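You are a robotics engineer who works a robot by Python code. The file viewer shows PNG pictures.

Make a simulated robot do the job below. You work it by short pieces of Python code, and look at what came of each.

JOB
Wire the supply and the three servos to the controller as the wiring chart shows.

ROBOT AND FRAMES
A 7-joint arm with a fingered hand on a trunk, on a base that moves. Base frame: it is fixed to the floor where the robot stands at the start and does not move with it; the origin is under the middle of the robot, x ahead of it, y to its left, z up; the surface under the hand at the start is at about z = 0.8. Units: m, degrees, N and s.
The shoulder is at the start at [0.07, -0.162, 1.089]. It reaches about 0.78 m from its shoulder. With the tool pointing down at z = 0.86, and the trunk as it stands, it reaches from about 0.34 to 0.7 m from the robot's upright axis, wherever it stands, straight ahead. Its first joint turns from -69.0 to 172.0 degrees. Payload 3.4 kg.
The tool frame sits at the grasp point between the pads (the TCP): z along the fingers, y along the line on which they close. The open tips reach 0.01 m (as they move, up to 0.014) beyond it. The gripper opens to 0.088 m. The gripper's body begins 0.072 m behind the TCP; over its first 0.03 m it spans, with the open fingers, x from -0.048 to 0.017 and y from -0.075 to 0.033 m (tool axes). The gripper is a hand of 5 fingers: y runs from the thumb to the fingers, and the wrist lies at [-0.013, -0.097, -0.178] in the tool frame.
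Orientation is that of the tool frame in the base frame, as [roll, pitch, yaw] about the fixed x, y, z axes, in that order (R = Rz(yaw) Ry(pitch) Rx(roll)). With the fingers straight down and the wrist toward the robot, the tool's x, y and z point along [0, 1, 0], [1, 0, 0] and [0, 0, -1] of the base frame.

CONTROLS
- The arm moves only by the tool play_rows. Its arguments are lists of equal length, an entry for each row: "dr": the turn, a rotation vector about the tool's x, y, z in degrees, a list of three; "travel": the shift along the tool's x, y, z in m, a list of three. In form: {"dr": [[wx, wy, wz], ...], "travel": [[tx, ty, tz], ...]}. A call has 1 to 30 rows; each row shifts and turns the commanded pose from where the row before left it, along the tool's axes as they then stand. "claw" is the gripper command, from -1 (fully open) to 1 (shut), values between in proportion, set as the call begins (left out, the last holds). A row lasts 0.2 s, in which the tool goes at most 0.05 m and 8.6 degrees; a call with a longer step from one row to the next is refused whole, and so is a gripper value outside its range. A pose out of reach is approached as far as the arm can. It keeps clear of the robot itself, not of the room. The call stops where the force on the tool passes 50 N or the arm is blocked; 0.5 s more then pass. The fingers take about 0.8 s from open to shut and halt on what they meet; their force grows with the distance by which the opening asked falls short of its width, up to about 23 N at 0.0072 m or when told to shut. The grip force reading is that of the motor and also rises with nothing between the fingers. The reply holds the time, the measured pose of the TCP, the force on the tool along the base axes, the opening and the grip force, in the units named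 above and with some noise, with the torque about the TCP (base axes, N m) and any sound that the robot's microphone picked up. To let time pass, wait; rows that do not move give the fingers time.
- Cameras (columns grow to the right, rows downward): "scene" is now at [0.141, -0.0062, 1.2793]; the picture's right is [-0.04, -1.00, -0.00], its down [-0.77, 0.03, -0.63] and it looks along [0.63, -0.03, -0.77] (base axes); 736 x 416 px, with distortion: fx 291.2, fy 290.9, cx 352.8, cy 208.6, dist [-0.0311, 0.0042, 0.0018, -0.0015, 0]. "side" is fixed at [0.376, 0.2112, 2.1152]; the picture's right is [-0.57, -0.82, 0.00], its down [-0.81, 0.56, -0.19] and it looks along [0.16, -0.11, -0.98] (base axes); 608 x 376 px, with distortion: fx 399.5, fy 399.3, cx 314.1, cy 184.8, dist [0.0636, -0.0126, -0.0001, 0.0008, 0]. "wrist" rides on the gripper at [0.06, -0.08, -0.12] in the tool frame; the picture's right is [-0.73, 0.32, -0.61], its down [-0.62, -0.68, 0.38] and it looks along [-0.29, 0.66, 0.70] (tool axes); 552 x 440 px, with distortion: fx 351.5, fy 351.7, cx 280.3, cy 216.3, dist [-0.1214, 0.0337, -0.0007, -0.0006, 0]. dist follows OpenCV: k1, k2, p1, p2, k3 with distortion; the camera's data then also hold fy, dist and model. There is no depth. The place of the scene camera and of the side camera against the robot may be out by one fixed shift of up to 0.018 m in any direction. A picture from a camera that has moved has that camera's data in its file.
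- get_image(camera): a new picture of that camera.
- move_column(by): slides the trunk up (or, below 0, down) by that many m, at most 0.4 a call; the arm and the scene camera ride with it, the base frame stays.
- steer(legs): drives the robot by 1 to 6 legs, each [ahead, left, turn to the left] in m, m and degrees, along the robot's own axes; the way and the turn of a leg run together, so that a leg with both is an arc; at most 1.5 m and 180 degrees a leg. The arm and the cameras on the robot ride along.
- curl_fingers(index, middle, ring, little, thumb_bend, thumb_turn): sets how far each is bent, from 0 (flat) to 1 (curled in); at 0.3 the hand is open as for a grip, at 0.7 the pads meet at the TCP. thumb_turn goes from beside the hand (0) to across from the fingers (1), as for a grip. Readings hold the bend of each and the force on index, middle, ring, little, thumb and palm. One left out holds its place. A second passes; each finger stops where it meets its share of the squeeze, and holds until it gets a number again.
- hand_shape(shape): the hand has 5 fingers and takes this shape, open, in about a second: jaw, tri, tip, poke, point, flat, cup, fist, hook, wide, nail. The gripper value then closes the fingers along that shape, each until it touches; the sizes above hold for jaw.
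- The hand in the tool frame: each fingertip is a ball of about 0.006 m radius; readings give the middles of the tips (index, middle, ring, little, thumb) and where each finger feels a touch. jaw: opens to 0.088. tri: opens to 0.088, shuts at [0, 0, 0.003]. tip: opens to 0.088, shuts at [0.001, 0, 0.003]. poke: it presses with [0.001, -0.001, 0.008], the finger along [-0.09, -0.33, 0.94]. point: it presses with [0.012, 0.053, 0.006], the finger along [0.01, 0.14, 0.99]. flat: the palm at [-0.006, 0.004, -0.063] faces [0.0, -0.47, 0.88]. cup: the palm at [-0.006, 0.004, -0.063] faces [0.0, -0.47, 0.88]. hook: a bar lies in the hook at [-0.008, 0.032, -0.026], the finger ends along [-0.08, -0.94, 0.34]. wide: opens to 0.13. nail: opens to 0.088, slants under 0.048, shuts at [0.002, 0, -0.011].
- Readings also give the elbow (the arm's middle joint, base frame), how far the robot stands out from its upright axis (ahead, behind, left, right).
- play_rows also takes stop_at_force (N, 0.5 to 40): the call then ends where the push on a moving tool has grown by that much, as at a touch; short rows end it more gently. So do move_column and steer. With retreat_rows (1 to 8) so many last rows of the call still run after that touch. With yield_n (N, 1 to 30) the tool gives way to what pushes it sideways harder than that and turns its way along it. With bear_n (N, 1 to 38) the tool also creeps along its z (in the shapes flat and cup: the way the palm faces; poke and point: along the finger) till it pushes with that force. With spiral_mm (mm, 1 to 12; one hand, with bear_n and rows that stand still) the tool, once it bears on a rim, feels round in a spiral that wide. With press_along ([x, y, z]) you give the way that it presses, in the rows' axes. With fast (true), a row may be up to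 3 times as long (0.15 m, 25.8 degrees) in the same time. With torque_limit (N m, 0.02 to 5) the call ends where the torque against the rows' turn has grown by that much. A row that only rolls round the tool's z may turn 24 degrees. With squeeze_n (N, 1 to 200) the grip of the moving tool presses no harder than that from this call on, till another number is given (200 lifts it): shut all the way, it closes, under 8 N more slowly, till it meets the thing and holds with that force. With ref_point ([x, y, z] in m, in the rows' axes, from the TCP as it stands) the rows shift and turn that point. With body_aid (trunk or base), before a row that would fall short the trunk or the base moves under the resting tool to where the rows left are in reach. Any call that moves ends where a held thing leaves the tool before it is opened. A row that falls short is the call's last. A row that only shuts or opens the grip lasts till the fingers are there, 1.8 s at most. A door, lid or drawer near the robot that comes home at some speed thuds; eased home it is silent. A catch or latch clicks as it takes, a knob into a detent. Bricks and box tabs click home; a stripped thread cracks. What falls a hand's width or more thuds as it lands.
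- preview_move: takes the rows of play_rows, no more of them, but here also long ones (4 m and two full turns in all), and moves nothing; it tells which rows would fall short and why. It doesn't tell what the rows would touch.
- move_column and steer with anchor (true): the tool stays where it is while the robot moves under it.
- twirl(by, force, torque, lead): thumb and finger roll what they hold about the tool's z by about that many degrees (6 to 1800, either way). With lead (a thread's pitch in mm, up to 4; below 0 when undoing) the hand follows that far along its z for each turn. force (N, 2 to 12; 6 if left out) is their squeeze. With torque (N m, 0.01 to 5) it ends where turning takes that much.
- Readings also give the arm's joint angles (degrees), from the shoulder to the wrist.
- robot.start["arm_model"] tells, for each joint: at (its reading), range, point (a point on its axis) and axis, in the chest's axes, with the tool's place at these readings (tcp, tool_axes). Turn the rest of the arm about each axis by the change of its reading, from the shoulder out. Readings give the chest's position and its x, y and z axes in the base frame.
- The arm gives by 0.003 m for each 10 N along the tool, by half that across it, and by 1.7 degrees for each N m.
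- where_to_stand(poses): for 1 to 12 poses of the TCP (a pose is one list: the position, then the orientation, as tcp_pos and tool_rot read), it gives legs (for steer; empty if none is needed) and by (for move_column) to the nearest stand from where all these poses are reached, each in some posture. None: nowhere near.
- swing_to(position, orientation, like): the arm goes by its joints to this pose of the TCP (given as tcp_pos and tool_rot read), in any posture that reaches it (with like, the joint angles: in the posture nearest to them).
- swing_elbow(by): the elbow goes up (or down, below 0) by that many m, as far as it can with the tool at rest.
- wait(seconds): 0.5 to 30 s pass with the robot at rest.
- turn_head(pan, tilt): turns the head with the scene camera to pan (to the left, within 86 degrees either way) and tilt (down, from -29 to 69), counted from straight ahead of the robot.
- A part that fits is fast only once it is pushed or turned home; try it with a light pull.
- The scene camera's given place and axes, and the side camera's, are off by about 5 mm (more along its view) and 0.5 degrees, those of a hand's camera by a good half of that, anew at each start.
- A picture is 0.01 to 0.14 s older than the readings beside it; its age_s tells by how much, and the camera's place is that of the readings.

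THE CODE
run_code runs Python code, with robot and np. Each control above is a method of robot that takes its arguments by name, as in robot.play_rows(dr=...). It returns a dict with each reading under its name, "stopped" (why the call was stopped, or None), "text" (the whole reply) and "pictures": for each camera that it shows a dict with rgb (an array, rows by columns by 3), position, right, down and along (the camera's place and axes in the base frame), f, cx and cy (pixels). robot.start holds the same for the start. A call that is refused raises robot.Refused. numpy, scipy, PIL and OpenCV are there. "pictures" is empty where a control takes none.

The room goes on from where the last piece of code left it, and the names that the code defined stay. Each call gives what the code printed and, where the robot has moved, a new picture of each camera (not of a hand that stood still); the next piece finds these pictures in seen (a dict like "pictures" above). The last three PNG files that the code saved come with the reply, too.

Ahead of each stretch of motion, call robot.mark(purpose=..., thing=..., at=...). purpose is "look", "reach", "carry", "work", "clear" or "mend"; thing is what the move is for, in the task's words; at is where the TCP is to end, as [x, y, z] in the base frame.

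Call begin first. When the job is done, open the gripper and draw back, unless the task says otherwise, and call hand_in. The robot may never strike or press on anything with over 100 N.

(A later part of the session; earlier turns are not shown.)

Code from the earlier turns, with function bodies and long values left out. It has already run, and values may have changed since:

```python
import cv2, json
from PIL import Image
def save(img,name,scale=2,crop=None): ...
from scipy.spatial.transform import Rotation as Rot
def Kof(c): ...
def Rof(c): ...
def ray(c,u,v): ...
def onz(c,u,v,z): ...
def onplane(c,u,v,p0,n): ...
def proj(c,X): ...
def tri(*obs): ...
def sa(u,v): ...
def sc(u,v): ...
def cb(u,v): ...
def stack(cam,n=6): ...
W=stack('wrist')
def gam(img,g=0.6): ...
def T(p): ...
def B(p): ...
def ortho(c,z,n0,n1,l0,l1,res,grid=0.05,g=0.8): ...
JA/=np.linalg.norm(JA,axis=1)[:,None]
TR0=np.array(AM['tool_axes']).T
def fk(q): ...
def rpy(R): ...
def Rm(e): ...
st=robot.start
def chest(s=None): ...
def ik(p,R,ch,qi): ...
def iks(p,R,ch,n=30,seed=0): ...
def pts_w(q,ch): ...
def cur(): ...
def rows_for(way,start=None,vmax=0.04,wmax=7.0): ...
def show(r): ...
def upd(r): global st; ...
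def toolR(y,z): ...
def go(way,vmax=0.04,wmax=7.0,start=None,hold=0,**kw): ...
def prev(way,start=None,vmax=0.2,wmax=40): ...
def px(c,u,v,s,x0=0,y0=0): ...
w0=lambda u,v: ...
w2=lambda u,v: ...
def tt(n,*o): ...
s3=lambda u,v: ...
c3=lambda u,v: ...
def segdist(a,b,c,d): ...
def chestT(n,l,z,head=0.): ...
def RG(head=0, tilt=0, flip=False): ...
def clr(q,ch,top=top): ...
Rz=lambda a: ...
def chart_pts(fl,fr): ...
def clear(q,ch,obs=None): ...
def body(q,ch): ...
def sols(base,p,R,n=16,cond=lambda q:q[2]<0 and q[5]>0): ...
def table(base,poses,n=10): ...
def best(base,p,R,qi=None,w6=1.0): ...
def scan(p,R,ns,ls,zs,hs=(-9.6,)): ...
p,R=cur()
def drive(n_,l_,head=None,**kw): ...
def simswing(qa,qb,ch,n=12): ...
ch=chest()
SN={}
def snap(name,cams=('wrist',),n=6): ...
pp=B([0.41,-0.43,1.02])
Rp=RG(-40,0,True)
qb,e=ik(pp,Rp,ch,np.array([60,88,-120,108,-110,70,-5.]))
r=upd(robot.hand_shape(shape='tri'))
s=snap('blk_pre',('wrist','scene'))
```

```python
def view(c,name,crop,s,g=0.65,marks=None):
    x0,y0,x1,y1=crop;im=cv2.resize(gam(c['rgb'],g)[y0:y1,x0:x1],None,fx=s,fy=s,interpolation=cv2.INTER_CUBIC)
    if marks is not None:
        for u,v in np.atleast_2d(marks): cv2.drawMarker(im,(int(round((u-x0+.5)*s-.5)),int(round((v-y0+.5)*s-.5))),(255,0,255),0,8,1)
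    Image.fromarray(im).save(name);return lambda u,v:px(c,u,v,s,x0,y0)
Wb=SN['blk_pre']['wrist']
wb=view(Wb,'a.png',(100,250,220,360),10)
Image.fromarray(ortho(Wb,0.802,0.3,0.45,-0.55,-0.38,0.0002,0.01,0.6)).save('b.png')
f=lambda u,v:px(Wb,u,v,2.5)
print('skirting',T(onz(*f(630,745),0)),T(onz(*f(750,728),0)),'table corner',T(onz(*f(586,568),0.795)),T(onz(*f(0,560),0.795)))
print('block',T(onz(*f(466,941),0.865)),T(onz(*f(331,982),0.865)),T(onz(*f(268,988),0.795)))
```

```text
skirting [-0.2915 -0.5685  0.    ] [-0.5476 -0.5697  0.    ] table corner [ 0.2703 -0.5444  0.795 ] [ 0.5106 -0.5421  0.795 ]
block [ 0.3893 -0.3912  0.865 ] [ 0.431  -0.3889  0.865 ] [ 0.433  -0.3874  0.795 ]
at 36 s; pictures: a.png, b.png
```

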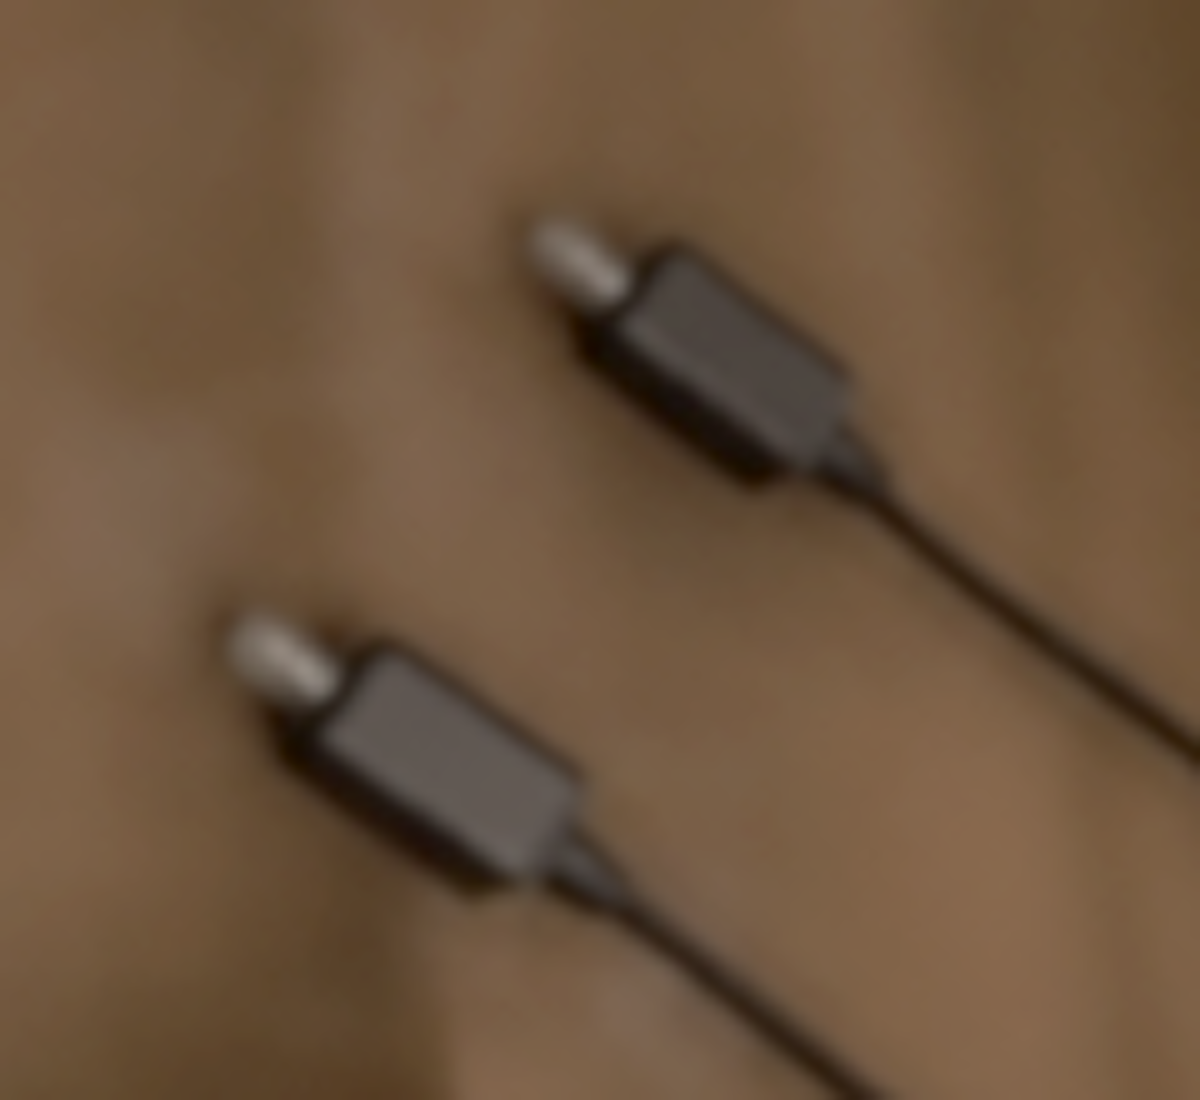

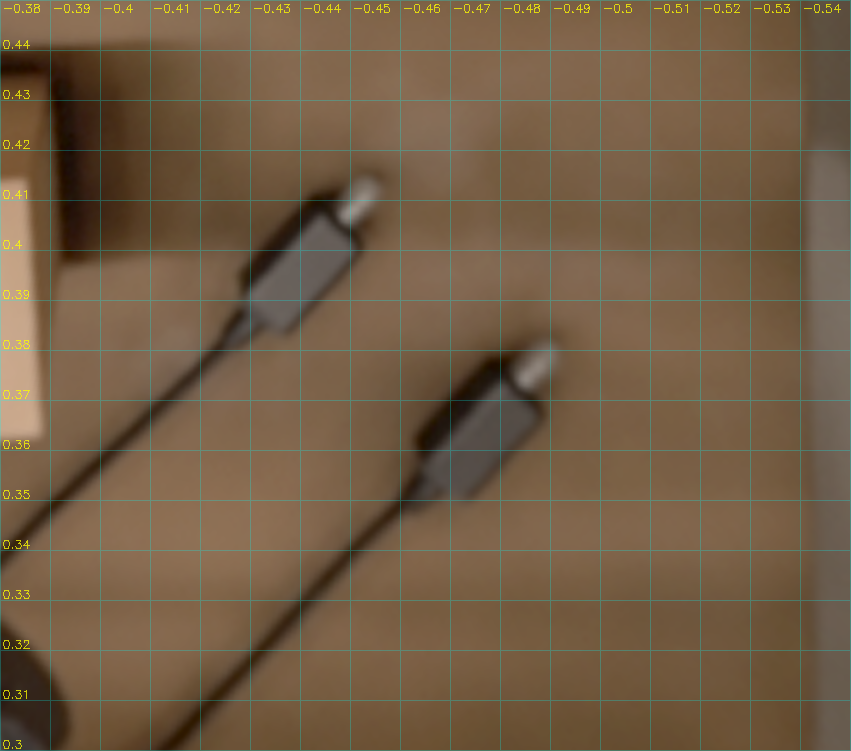

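```python
def sim(way,obs=None,verbose=True):
    q=np.array(st['joint angles'],float);ch=chest();p,R=cur();worst=(None,9);ww=9
    for w in way:
        p1,R1=np.array(w[0]),w[1];rv=Rot.from_matrix(R.T@R1).as_rotvec()
        n=int(max(1,np.linalg.norm(p1-p)/0.03,np.degrees(np.linalg.norm(rv))/8))
        for i in range(1,n+1):
            q,e=ik(p+(p1-p)*i/n,R@Rot.from_rotvec(rv*i/n).as_matrix(),ch,q);c=clear(q,ch,obs)
            if c[1]<worst[1]: worst=c[:2]
            ww=min(ww,c[3])
            if e>0.1: print('  unreachable',T(p+(p1-p)*i/n).round(3),round(e,2))
        p,R=p1,R1
        if verbose: print('  sim',T(p).round(3),q.round(0),T(pts_w(q,ch)[3]).round(2),c)
    print('  worst',worst,'wall',ww);return q
def now(): print('  now',clear(np.array(st['joint angles']),chest()))
way=[(B([0.366,-0.473,0.86]),RG(-43,0,True))]
sim(way+[(B([0.364,-0.473,0.81]),RG(-43,0,True))]);prev(way)
r=go(way,claw=0.2,vmax=0.03);now();print(r['fingertips'])
s=snap('blk_pre2')
wb2=view(s['wrist'],'a.png',(130,200,330,400),6)
```

```text
sim [ 0.366 -0.473  0.86 ] [  46.   72. -128.   74. -109.   45.   -9.] [ 0.37 -0.37  1.29] ('fore2', 0.08, 'wall', 0.046)
  sim [ 0.364 -0.473  0.81 ] [  36.   61. -125.   58. -100.   39.  -15.] [ 0.38 -0.34  1.24] ('fore2', 0.069, 'wall', 0.046)
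  worst ('fore2', 0.069) wall 0.046
every row is in reach
fingertips at the last pose, as now bent (base frame): [[0.246, -0.564, 0.858], [0.236, -0.553, 0.857], [0.272, -0.508, 0.906], [0.267, -0.5, 0.91], [0.32, -0.498, 0.859]]
t 38.5 stop None | tcpT [ 0.3651 -0.4752  0.8595] rot [-179.7, 0.1, -52.3] F [-0.8 -0.6  0.1] w 0.0349 ff [0.0, 0.0, 0.0, 0.0, 0.0, 0.0] q [41.4, 72.5, -121.5, 74.0, -110.7, 45.7, -10.5] elbT [ 0.361 -0.369  1.295]
  now ('fore2', 0.08, 'wall', 0.044)
[[0.007, 0.0235, 0.0024], [-0.0059, 0.0228, 0.0036], [-0.021, -0.0065, -0.0465], [-0.0297, -0.0061, -0.0515], [-0.0001, -0.0241, 0.0022]]
at 38 s; pictures: scene, wrist, side, a.png
```

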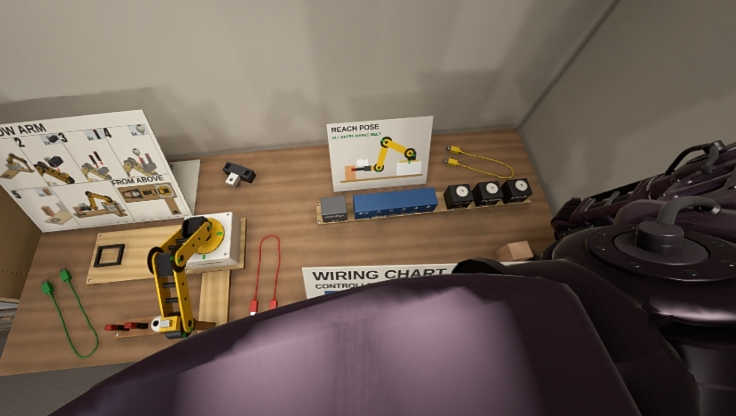

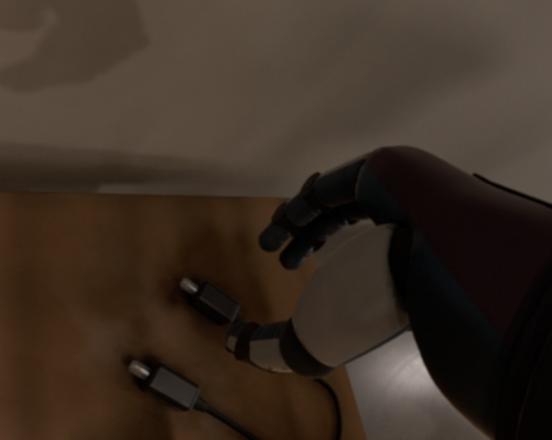

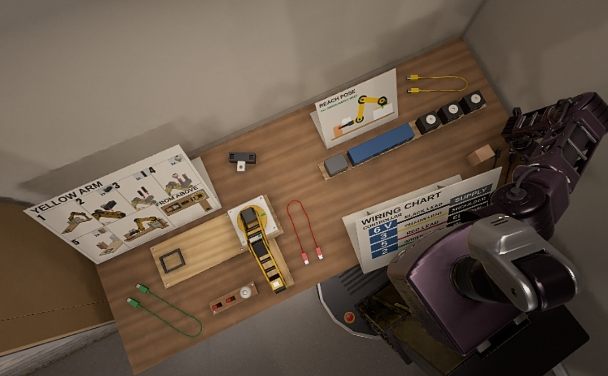

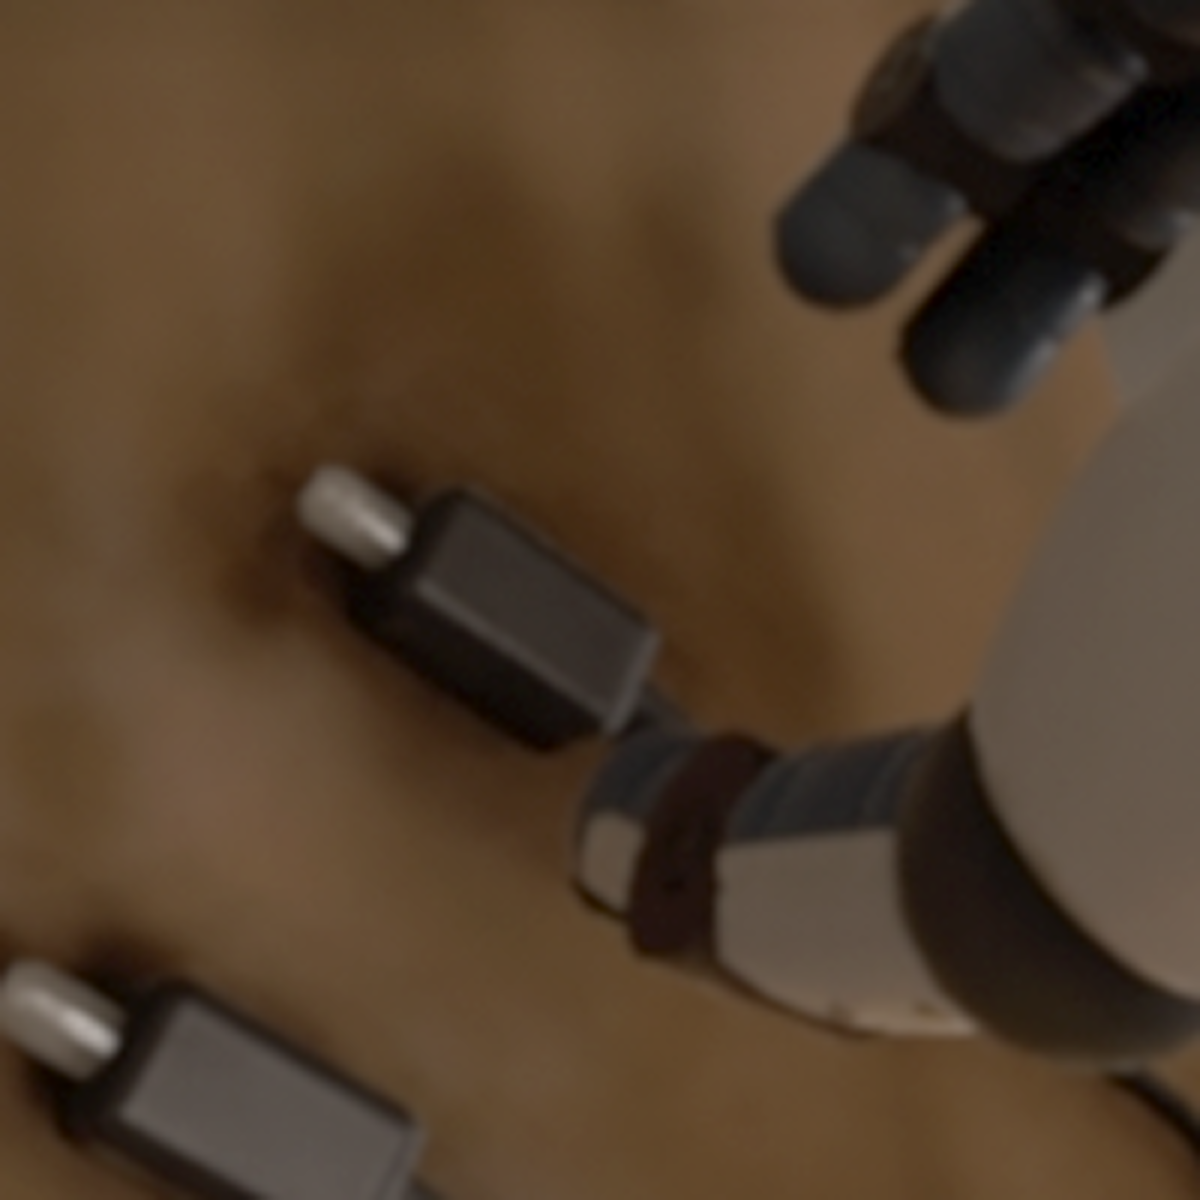

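```python
def stack(cam,n=8):
    cs=[robot.get_image(camera=cam)['pictures'][cam] for i in range(n)]
    c=dict(cs[-1]);c['rgb']=np.clip(np.mean([k['rgb'].astype(np.float32) for k in cs],0)+.5,0,255).astype(np.uint8)
    c['position']=np.mean([k['position'] for k in cs],0);R=Rot.from_matrix([Rof(k) for k in cs]).mean().as_matrix()
    c['right'],c['down'],c['along']=R.T;c['sd']=(np.std([k['position'] for k in cs],0),np.std([k['along'] for k in cs],0));return c
c=stack('wrist');print(c['sd'],c['position'],SN['blk_pre2']['wrist']['position'])
for nm,s_,c_ in [('start',robot.start,W),('top',SN['top']['st'],SN['top']['wrist']),('pre',SN['blk_pre']['st'],Wb),('now',st,c)]:
    p=np.array(s_['tcp_pos']);R=Rm(s_['tool_rot']);print(nm,R.T@(c_['position']-p),(R.T@Rof(c_)).T.ravel())
p,R=cur();ft=np.array(st['fingertips'])[[0,1,4]]@R.T+p
print(proj(c,ft));print(wb2(838,243)[1:],wb2(968,350)[1:])
for nm,a_,b_ in [('FL top',(620,322),(413,583)),('RL top',(812,468),(615,730)),('RR top',(850,388),(660,636)),('FR top',(682,245),(466,487)),('RL bot',(757,489),(543,752)),('FL bot',(577,345),(348,608)),('tip',(545,232),(318,488)),
   ('2 FL top',(322,737),(113,1112)),('2 RR top',(582,780),(420,1130)),('2 tip',(245,630),(15,985))]:
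    tt(nm,wb(*a_),wb2(*b_))
```

```text
(array([0., 0., 0.]), array([0., 0., 0.])) [ 0.3786 -0.5296  0.9812] [ 0.3786 -0.5296  0.9812]
start [ 0.059  -0.0802 -0.1196] [-0.726   0.3233 -0.607  -0.6234 -0.6819  0.3825 -0.2901  0.6561  0.6966]
top [ 0.0595 -0.0801 -0.1211] [-0.7254  0.3244 -0.6071 -0.6251 -0.6798  0.3835 -0.2884  0.6577  0.6959]
pre [ 0.0585 -0.0791 -0.119 ] [-0.7242  0.3244 -0.6086 -0.6253 -0.6809  0.3813 -0.2907  0.6567  0.6958]
now [ 0.0599 -0.0784 -0.1214] [-0.7272  0.3226 -0.6059 -0.6228 -0.6812  0.3849 -0.2886  0.6572  0.6963]
[[272.6659 239.6054]
 [289.9916 257.2752]
 [246.1019 335.636 ]]
(269.25, 240.08333333333334) (290.91666666666663, 257.9166666666667)
FL top [ 0.3751 -0.481   0.8089] [0.002, 0.002]
RL top [ 0.3561 -0.4651  0.8058] [0.0018, 0.0018]
RR top [ 0.3549 -0.4716  0.8149] [0.0022, 0.0022]
FR top [ 0.3687 -0.4883  0.8108] [0.0022, 0.0022]
RL bot [ 0.3571 -0.4653  0.7939] [0.0015, 0.0015]
FL bot [ 0.3729 -0.4826  0.7908] [0.0016, 0.0016]
tip [ 0.3804 -0.4913  0.8054] [0.0018, 0.0018]
2 FL top [ 0.4038 -0.4452  0.7945] [0.0011, 0.0011]
2 RR top [ 0.3833 -0.4372  0.8059] [0.0016, 0.0016]
2 tip [ 0.4078 -0.457   0.7868] [0.0011, 0.0011]
at 38 s; pictures: none, as the robot has not moved
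```

```python
def plug_from(corners,z):
    # corners: FL,FR,RR,RL of the top face
    X=np.array([T(onz(*o,z)) for o in corners]);c=X.mean(0);a=(X[0]+X[1]-X[2]-X[3])/2;w=(X[0]+X[3]-X[1]-X[2])/2
    h=np.degrees(np.arctan2(a[1],a[0]));print('z',z,'centre',c,'head',round(h,1),'len',np.linalg.norm(a).round(4),'wid',np.linalg.norm(w).round(4));return c,h
for z in (0.805,0.813,0.809): cb_,hb=plug_from([wb2(405,585),wb2(466,483),wb2(662,636),wb2(612,733)],z)
def ax(h): return np.array([np.cos(np.radians(h)),np.sin(np.radians(h)),0])
g=cb_-0.002*ax(hb);g[2]=0.812
r=go([(B(g+[0,0,0.008]),RG(hb,0,True))],vmax=0.02)
g[2]=0.798
r=go([(B(g),RG(hb,0,True))],vmax=0.002,stop_at_force=2);print(r['text'])
s=snap('blk_dn');wb3=view(s['wrist'],'a.png',(180,190,340,350),7)
```

```text
z 0.805 centre [ 0.3595 -0.4788  0.805 ] head -44.1 len 0.0247 wid 0.0115
z 0.813 centre [ 0.3641 -0.4779  0.813 ] head -44.1 len 0.0236 wid 0.011
z 0.809 centre [ 0.3618 -0.4784  0.809 ] head -44.1 len 0.0242 wid 0.0113
t 39.3 stop None | tcpT [ 0.3624 -0.4756  0.8216] rot [179.9, 0.0, -54.2] F [ 0.1  0.3 -0.3] w 0.0349 ff [0.1, 0.0, 0.1, 0.0, 0.0, 0.0] q [35.7, 65.6, -120.4, 63.8, -103.8, 42.2, -13.3] elbT [ 0.37  -0.352  1.256]
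t 41.3 stop stopped in row 7: the force on the tool changed by as much as was asked; the commanded pose now lies on the row's line, as far along as the tool got | tcpT [ 0.36   -0.4788  0.8102] rot [179.8, 0.1, -53.9] F [ 0.  -1.3 -0.6] w 0.0353 ff [0.0, 0.0, 0.1, 0.0, 0.0, 0.0] q [33.2, 63.3, -119.8, 59.5, -101.3, 40.4, -15.6] elbT [ 0.369 -0.349  1.241]
clock: 41.3
tcp_pos: [0.2747, -0.5323, 0.8102]
tool_rot: [179.8, 0.1, -53.9]
wrist_force: [-0.2, -1.3, -0.6]
wrist_torque: [-0.01, 0.01, -0.01]
width: 0.0353
finger_force: 0.0
shape: tri
bend: [0.54, 0.54, 0.95, 0.96, 0.54, 1.0]
finger forces: [0.0, 0.0, 0.1, 0.0, 0.0, 0.0]
fingertips: [[0.0073, 0.0237, 0.0036], [-0.0074, 0.0242, 0.0048], [-0.021, -0.0065, -0.0465], [-0.0297, -0.0061, -0.0515], [-0.0001, -0.0251, 0.003]]
joint angles: [33.2, 63.3, -119.8, 59.5, -101.3, 40.4, -15.6]
elbow: [0.3055, -0.4056, 1.241]
joints allow a turn about the tool's z of: [40.0, -40.0]
trunk travel left (down, up): [-0.871, 0.069]
robot x, y, heading: [0.1584, 0.0229, 0.1]
stands out: [0.261, 0.261, 0.261, 0.594]
chest position: [0.1578, 0.0192, 1.3833]
chest axes: [[1.0, 0.0013, 0.0002], [-0.0013, 1.0, 0.0025], [-0.0002, -0.0025, 1.0]]
head pan, tilt: [-15.0, 66.0]
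stopped in row 7: the force on the tool changed by as much as was asked; the commanded pose now lies on the row's line, as far along as the tool got
at 41 s; pictures: scene, wrist, side, a.png
```

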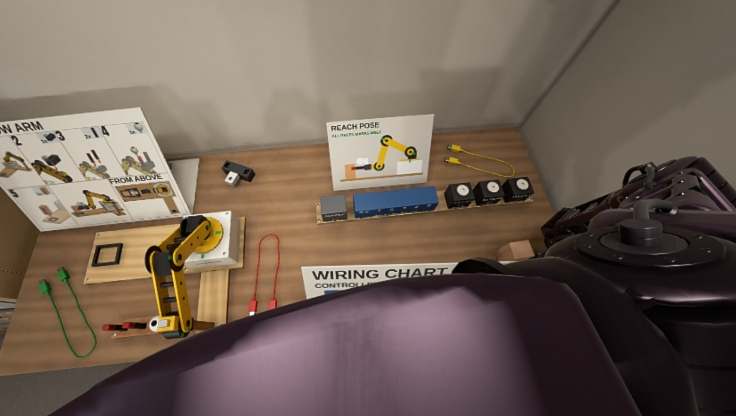

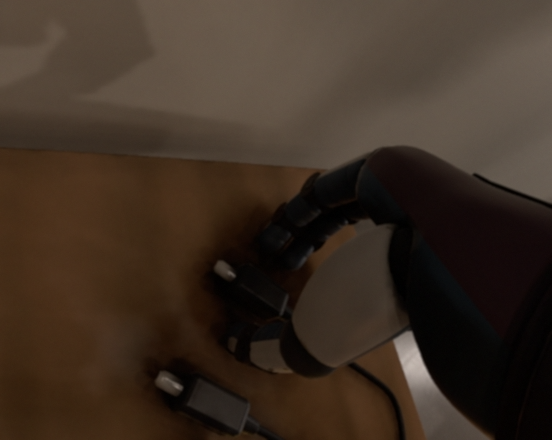

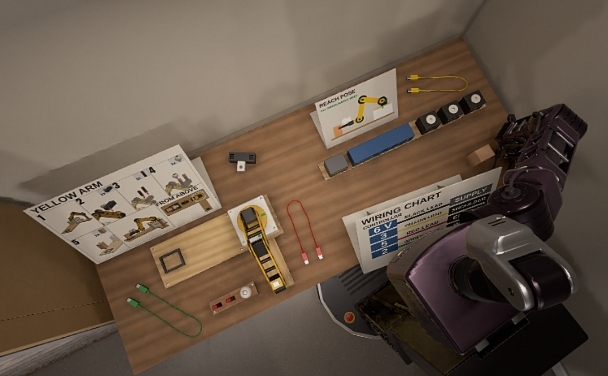

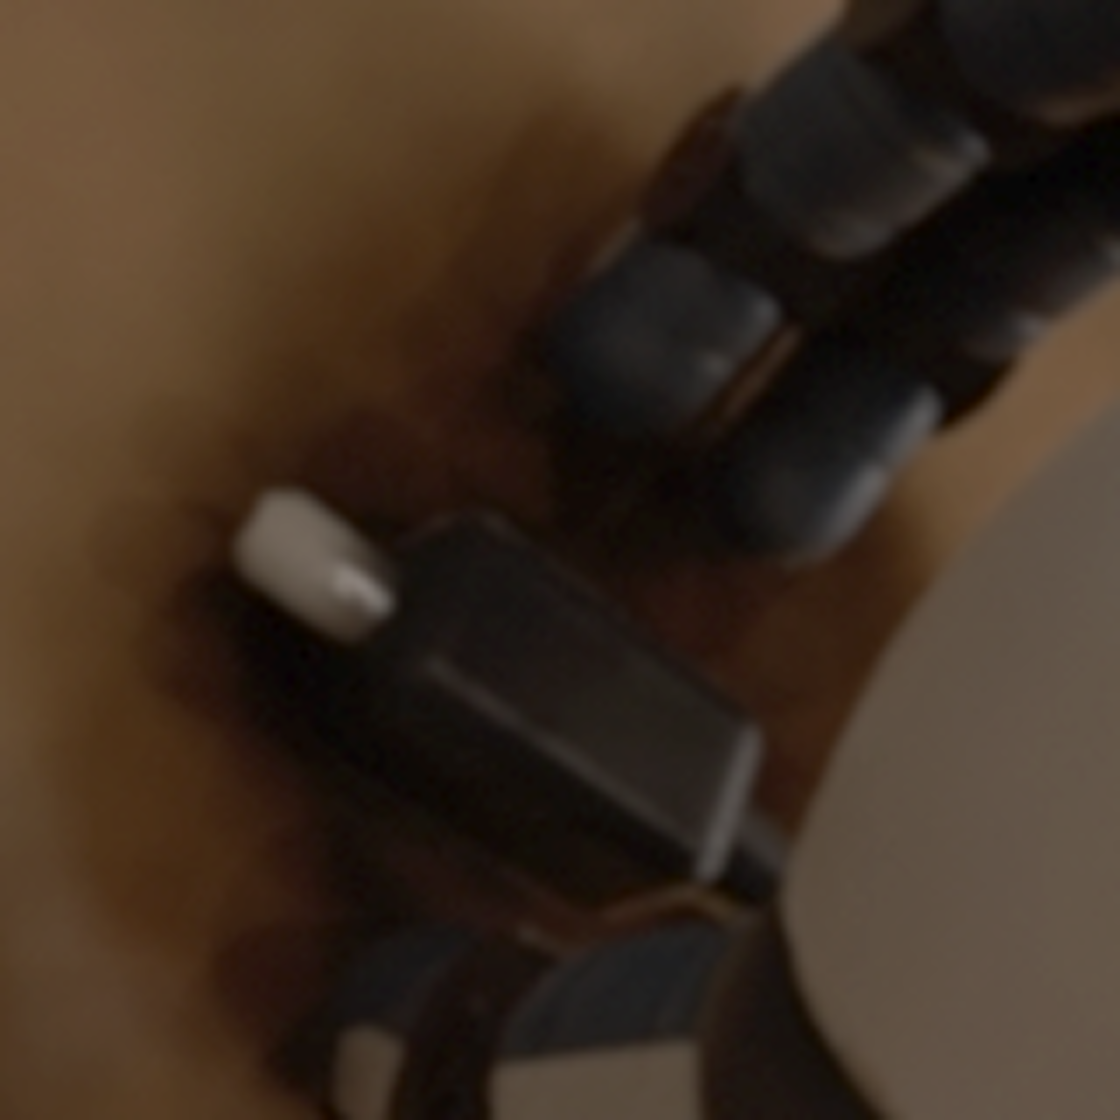

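```python
CAMP=np.array([0.0592,-0.0795,-0.1203]);CAMR=np.array([[-0.7257,0.3237,-0.6071],[-0.6241,-0.6810,0.3831],[-0.2895,0.6569,0.6962]]).T
u_,_,v_=np.linalg.svd(CAMR);CAMR=u_@v_
def tool_from_cam(c):
    R=Rof(c)@CAMR.T;return c['position']-R@CAMP,R
c=SN['blk_dn']['wrist'];pt,Rt=tool_from_cam(c);print(T(pt),rpy(Rt),T(st['tcp_pos']))
for nm,a_,b_,c_ in [('FL top',(620,322),(405,585),(415,650)),('RL top',(812,468),(612,733),(705,880)),('RR top',(850,388),(662,636),(762,733)),('FR top',(682,245),(466,483),(485,512))]:
    tt(nm,wb2(*b_),wb3(*c_))
for z in (0.811,0.813,0.815):
    c1,h1=plug_from([wb2(405,585),wb2(466,483),wb2(662,636),wb2(612,733)],z)
    c2,h2=plug_from([wb3(415,650),wb3(485,512),wb3(762,733),wb3(705,880)],z);print('   in tool',Rt.T@(B(c2)-pt))
```

```text
[ 0.3586 -0.478   0.8102] [179.8923   0.0911 -53.9533] [ 0.36   -0.4788  0.8102]
FL top [ 0.3763 -0.4811  0.8127] [0.001, 0.001]
RL top [ 0.3587 -0.4646  0.8113] [0.0014, 0.0014]
RR top [ 0.3506 -0.4724  0.8107] [0.0013, 0.0013]
FR top [ 0.3664 -0.4896  0.8091] [0.0013, 0.0013]
z 0.811 centre [ 0.363  -0.4781  0.811 ] head -44.1 len 0.0239 wid 0.0112
z 0.811 centre [ 0.3632 -0.4756  0.811 ] head -45.8 len 0.0236 wid 0.0108
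   in tool [ 0.0016 -0.0049 -0.0008]
z 0.813 centre [ 0.3641 -0.4779  0.813 ] head -44.1 len 0.0236 wid 0.011
z 0.813 centre [ 0.3648 -0.4754  0.813 ] head -45.8 len 0.0232 wid 0.0106
   in tool [ 0.0026 -0.0061 -0.0028]
z 0.815 centre [ 0.3653 -0.4777  0.815 ] head -44.1 len 0.0233 wid 0.0109
z 0.815 centre [ 0.3664 -0.4752  0.815 ] head -45.8 len 0.0228 wid 0.0105
   in tool [ 0.0036 -0.0074 -0.0048]
at 41 s; pictures: none, as the robot has not moved
```

```python
r=upd(robot.play_rows(dr=[[0,0,0]]*2,travel=[[0,-0.0035,-0.0003],[0,0,0]]))
r=upd(robot.play_rows(dr=[[0,0,0]],travel=[[0,0,0]],claw=1,squeeze_n=200));print(r['fingertips'],r.get('touch'))
s=snap('blk_g');wg=view(s['wrist'],'a.png',(180,190,340,350),7,0.5)
```

```text
t 41.7 stop None | tcpT [ 0.3613 -0.4745  0.81  ] rot [179.8, 0.2, -53.9] F [-0.5  0.3  0.8] w 0.0353 ff [0.0, 0.1, 0.1, 0.0, 0.1, 0.1] q [33.8, 63.3, -119.9, 60.2, -101.9, 41.1, -14.9] elbT [ 0.369 -0.348  1.242]
t 43.3 stop None | tcpT [ 0.3616 -0.4743  0.8102] rot [179.8, 0.1, -53.9] F [0.  0.3 1.8] w 0.0055 ff [8.0, 9.5, 0.0, 0.1, 18.0, 0.0] q [33.8, 63.3, -119.8, 60.2, -101.9, 41.1, -14.8] elbT [ 0.369 -0.348  1.242]
[[0.0076, 0.0086, 0.0035], [-0.0078, 0.0086, 0.0038], [-0.0213, -0.0062, -0.0479], [-0.0309, -0.0064, -0.0533], [0.0005, -0.0126, 0.0032]] [[0.0079, 0.005, 0.0042], [-0.0079, 0.0051, 0.0044], None, None, [0.0002, -0.0085, 0.0029]]
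at 43 s; pictures: scene, wrist, side, a.png
```

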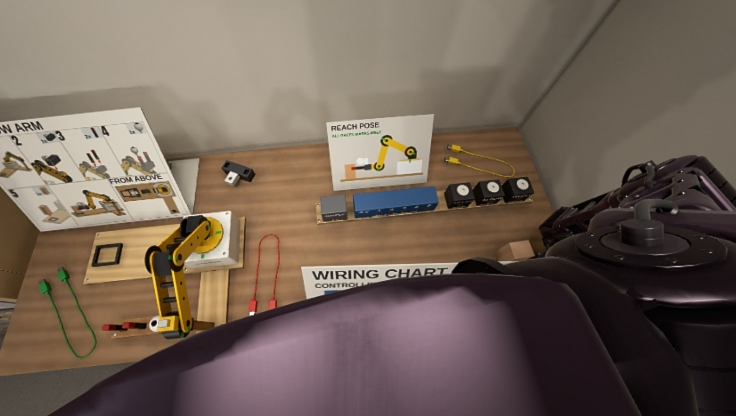

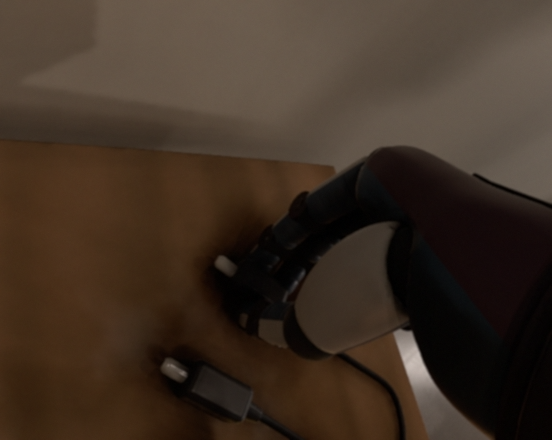

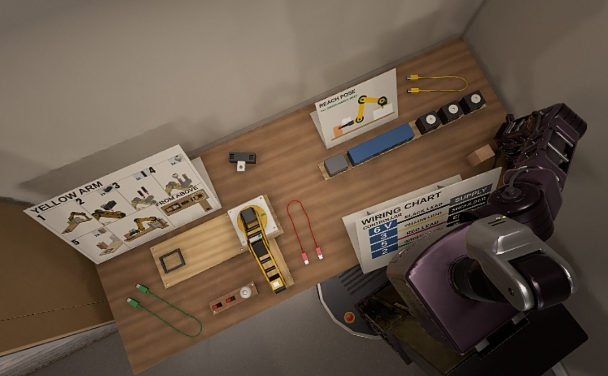

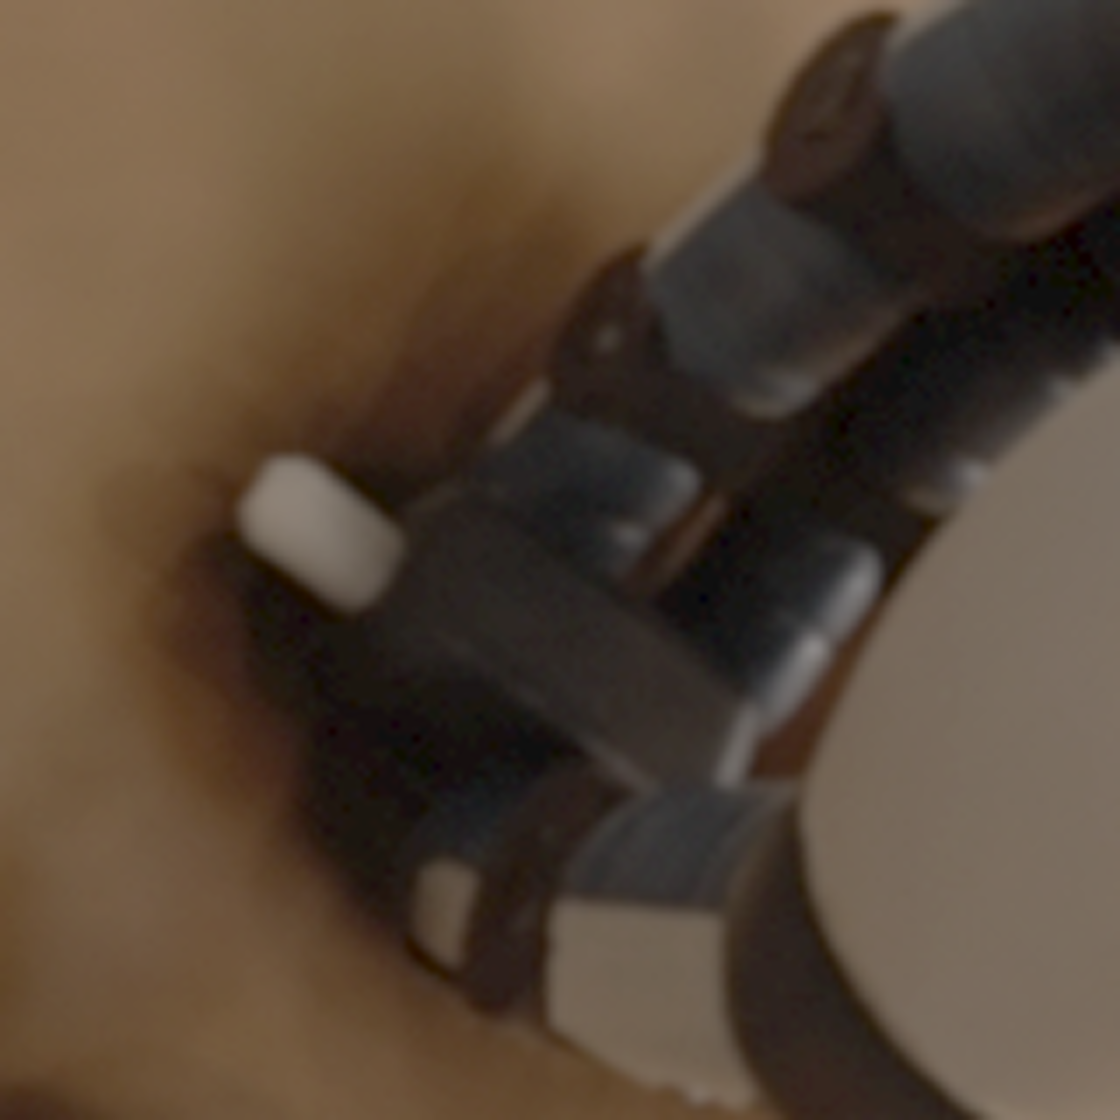

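```python
way=[(B([0.363,-0.474,0.86]),RG(-44,0,True)),(B([0.42,-0.465,0.98]),RG(-25,0,True)),(B([0.49,-0.44,1.11]),RG(10,10,True)),(B([0.50,-0.25,1.12]),RG(10,10,True)),(B([0.50,0.10,1.12]),RG(0,10,True))]
sim(way);prev(way)
```

```text
sim [ 0.363 -0.474  0.86 ] [  41.   74. -119.   76. -111.   47.  -11.] [ 0.36 -0.38  1.29] ('fore2', 0.08, 'wall', 0.045)
  sim [ 0.42  -0.465  0.98 ] [  54.   94. -109.  101. -128.   68.  -25.] [ 0.3  -0.41  1.37] ('hand', 0.111, 'wall', 0.045)
  sim [ 0.49 -0.44  1.11] [  59.  113.  -93.  122. -141.   64.  -52.] [ 0.22 -0.41  1.43] ('hand', 0.177, 'wall', 0.058)
  unreachable [ 0.498 -0.282  1.118] 0.25
  unreachable [ 0.5  -0.25  1.12] 1.06
  sim [ 0.5  -0.25  1.12] [ -42.  121.    0.  144. -130.   81.   -3.] [ 0.42 -0.34  1.48] ('fing', 0.143, 'wall', 0.159)
  unreachable [ 0.5   -0.218  1.12 ] 1.47
  unreachable [ 0.5   -0.186  1.12 ] 1.49
  unreachable [ 0.5   -0.155  1.12 ] 1.13
  unreachable [ 0.5   -0.123  1.12 ] 1.22
  unreachable [ 0.5   -0.091  1.12 ] 2.43
  unreachable [ 0.5   -0.059  1.12 ] 3.81
  unreachable [ 0.5   -0.027  1.12 ] 5.34
  unreachable [0.5   0.005 1.12 ] 7.1
  unreachable [0.5   0.036 1.12 ] 9.01
  unreachable [0.5   0.068 1.12 ] 11.0
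  unreachable [0.5  0.1  1.12] 13.05
  sim [0.5  0.1  1.12] [-66. 147.  58. 136. -89.  76.  17.] [ 0.52 -0.2   1.48] ('fing', 0.145, 'wall', 0.297)
  worst ('fore2', 0.08) wall 0.045
would fall short: row 4, 5, 6 (row 4: joint 4, 6 at its end (1 is at the shoulder); short by 0.043 m and 0.0 degrees; another posture of the arm reaches the last pose; with body_aid the robot looks for a place from which the rows are in reach)
fingertips at the last pose, as now bent (base frame): [[0.515, 0.006, 1.116], [0.5, 0.008, 1.113], [0.481, 0.027, 1.163], [0.47, 0.03, 1.165], [0.511, 0.028, 1.115]]
at 43 s; pictures: scene, wrist, side
```

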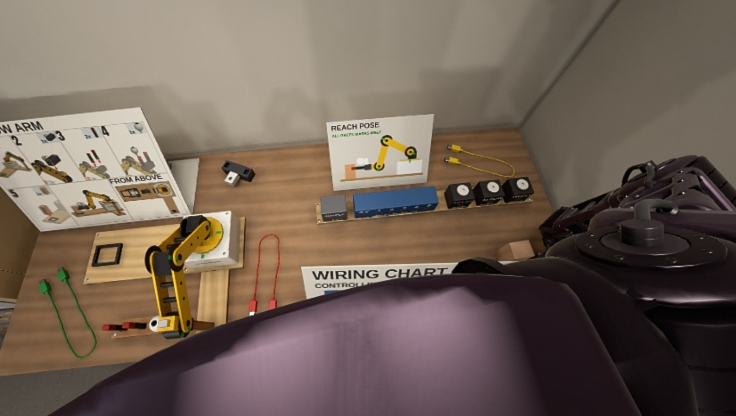

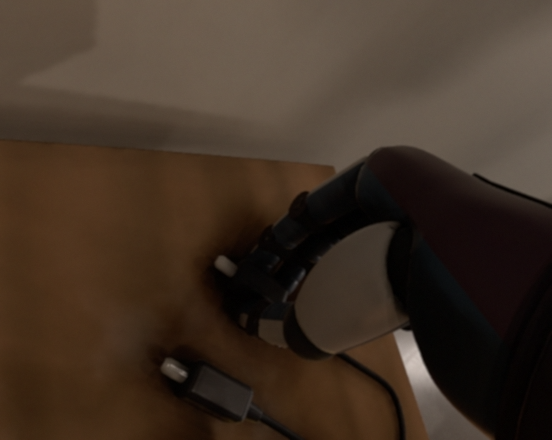

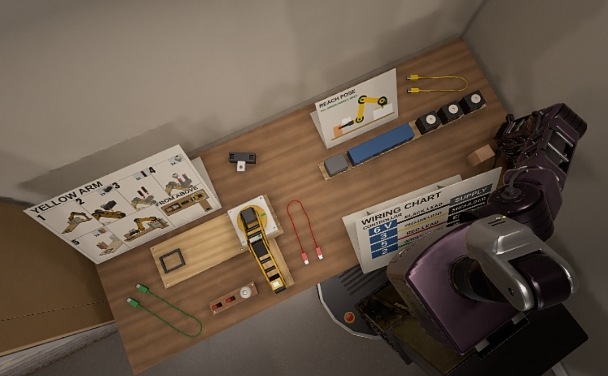

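```python
def RF(head=0,tilt=0,roll=0): return RG(head,tilt,True)@Rot.from_euler('x',roll,degrees=True).as_matrix()
print(T(RF(0,0,30)@JA[6]@np.eye(3)*0+RF(0,0,30)@(TR0.T@JA[6])))
for roll in (25,40):
  way=[(B([0.363,-0.474,0.86]),RF(-44)),(B([0.42,-0.465,0.98]),RF(-25)),(B([0.50,-0.44,1.08]),RF(0,5,roll/2)),(B([0.515,-0.25,1.08]),RF(0,10,roll)),(B([0.515,-0.1,1.08]),RF(0,10,roll)),(B([0.515,0.10,1.08]),RF(0,10,roll)),(B([0.49,0.02,0.9]),RF(0,0,0))]
  sim(way);prev(way)
```

```text
[ 0.0001 -0.1219 -0.9925]
  sim [ 0.363 -0.474  0.86 ] [  41.   74. -119.   76. -111.   47.  -11.] [ 0.36 -0.38  1.29] ('fore2', 0.08, 'wall', 0.045)
  sim [ 0.42  -0.465  0.98 ] [  54.   94. -109.  101. -128.   68.  -25.] [ 0.3  -0.41  1.37] ('hand', 0.111, 'wall', 0.045)
  sim [ 0.5  -0.44  1.08] [  62.  106.  -93.  110. -121.   63.  -61.] [ 0.25 -0.41  1.41] ('hand', 0.183, 'wall', 0.05)
  sim [ 0.515 -0.25   1.08 ] [  64.   96.  -93.  134. -125.   72.  -32.] [ 0.3  -0.41  1.38] ('hand', 0.128, 'wall', 0.094)
  sim [ 0.515 -0.1    1.08 ] [  97.   61. -128.  142. -123.   81.    8.] [ 0.46 -0.33  1.39] ('hand', 0.118, 'wall', 0.174)
  sim [0.515 0.1   1.08 ] [  94.   16. -118.  123. -105.   81.   31.] [ 0.56 -0.11  1.39] ('hand', 0.105, 'wall', 0.394)
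  sim [0.49 0.02 0.9 ] [  72.    5. -136.   92. -102.   81.   18.] [ 0.53 -0.06  1.27] ('fore2', 0.059, 'wall', 0.4)
  worst ('fore2', 0.059) wall 0.045
every row is in reach
fingertips at the last pose, as now bent (base frame): [[0.492, -0.072, 0.894], [0.476, -0.069, 0.894], [0.465, -0.052, 0.947], [0.456, -0.05, 0.951], [0.487, -0.05, 0.895]]
  sim [ 0.363 -0.474  0.86 ] [  41.   74. -119.   76. -111.   47.  -11.] [ 0.36 -0.38  1.29] ('fore2', 0.08, 'wall', 0.045)
  sim [ 0.42  -0.465  0.98 ] [  54.   94. -109.  101. -128.   68.  -25.] [ 0.3  -0.41  1.37] ('hand', 0.111, 'wall', 0.045)
  sim [ 0.5  -0.44  1.08] [  63.  107.  -94.  105. -110.   59.  -72.] [ 0.24 -0.41  1.41] ('thumb', 0.188, 'wall', 0.043)
  sim [ 0.515 -0.25   1.08 ] [  66.  102.  -95.  126. -109.   54.  -50.] [ 0.27 -0.41  1.39] ('hand', 0.127, 'wall', 0.09)
  sim [ 0.515 -0.1    1.08 ] [  66.   78.  -94.  141. -124.   72.  -12.] [ 0.38 -0.38  1.34] ('hand', 0.116, 'wall', 0.122)
  sim [0.515 0.1   1.08 ] [  80.   31. -106.  130. -121.   81.   24.] [ 0.54 -0.19  1.33] ('hand', 0.102, 'wall', 0.314)
  sim [0.49 0.02 0.9 ] [  72.    5. -136.   92. -102.   81.   18.] [ 0.53 -0.06  1.27] ('fore2', 0.059, 'wall', 0.4)
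  worst ('fore2', 0.059) wall 0.043
every row is in reach
fingertips at the last pose, as now bent (base frame): [[0.492, -0.072, 0.894], [0.476, -0.069, 0.894], [0.466, -0.052, 0.947], [0.456, -0.049, 0.951], [0.487, -0.05, 0.895]]
at 43 s; pictures: scene, wrist, side
```

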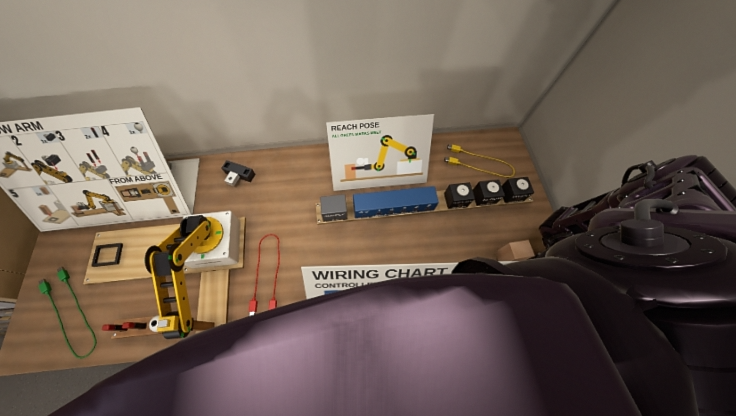

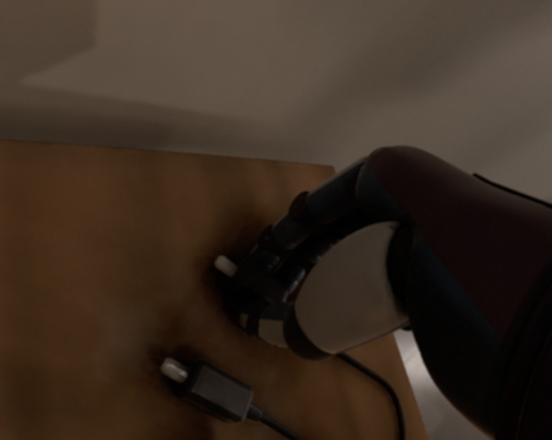

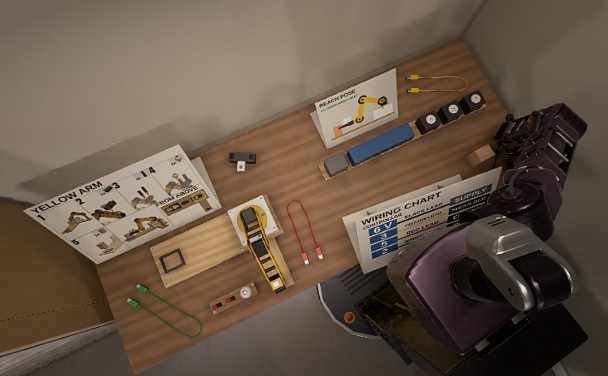

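```python
robot.mark(purpose="carry",thing="black lead",at=B([0.54,-0.005,0.835]).tolist())
way=[(B([0.363,-0.474,0.84]),RF(-44),0.012),(B([0.41,-0.468,0.98]),RF(-28),0.025),(B([0.50,-0.445,1.085]),RF(0,5,15),0.025)]
r=go(way);now();print(r.get('touch'))
s=snap('blk_up',('wrist','scene','side'))
view(s['scene'],'a.png',(420,100,680,300),5,0.7);view(s['side'],'b.png',(400,60,580,220),6,0.7)
```

```text
t 47.6 stop None | tcpT [ 0.4999 -0.4421  1.0839] rot [-165.3, -5.2, -9.3] F [-0.4  0.2  0.1] w 0.004 ff [10.7, 12.7, 0.0, 0.0, 23.4, 0.1] q [65.1, 107.9, -93.4, 109.3, -117.7, 63.8, -66.0] elbT [ 0.238 -0.408  1.404]
  now ('hand', 0.188, 'wall', 0.046)
[[0.0074, 0.006, 0.0026], [-0.0066, 0.0066, 0.0031], None, None, [-0.0004, -0.0076, 0.0032]]
at 50 s; pictures: scene, wrist, side, a.png, b.png
```

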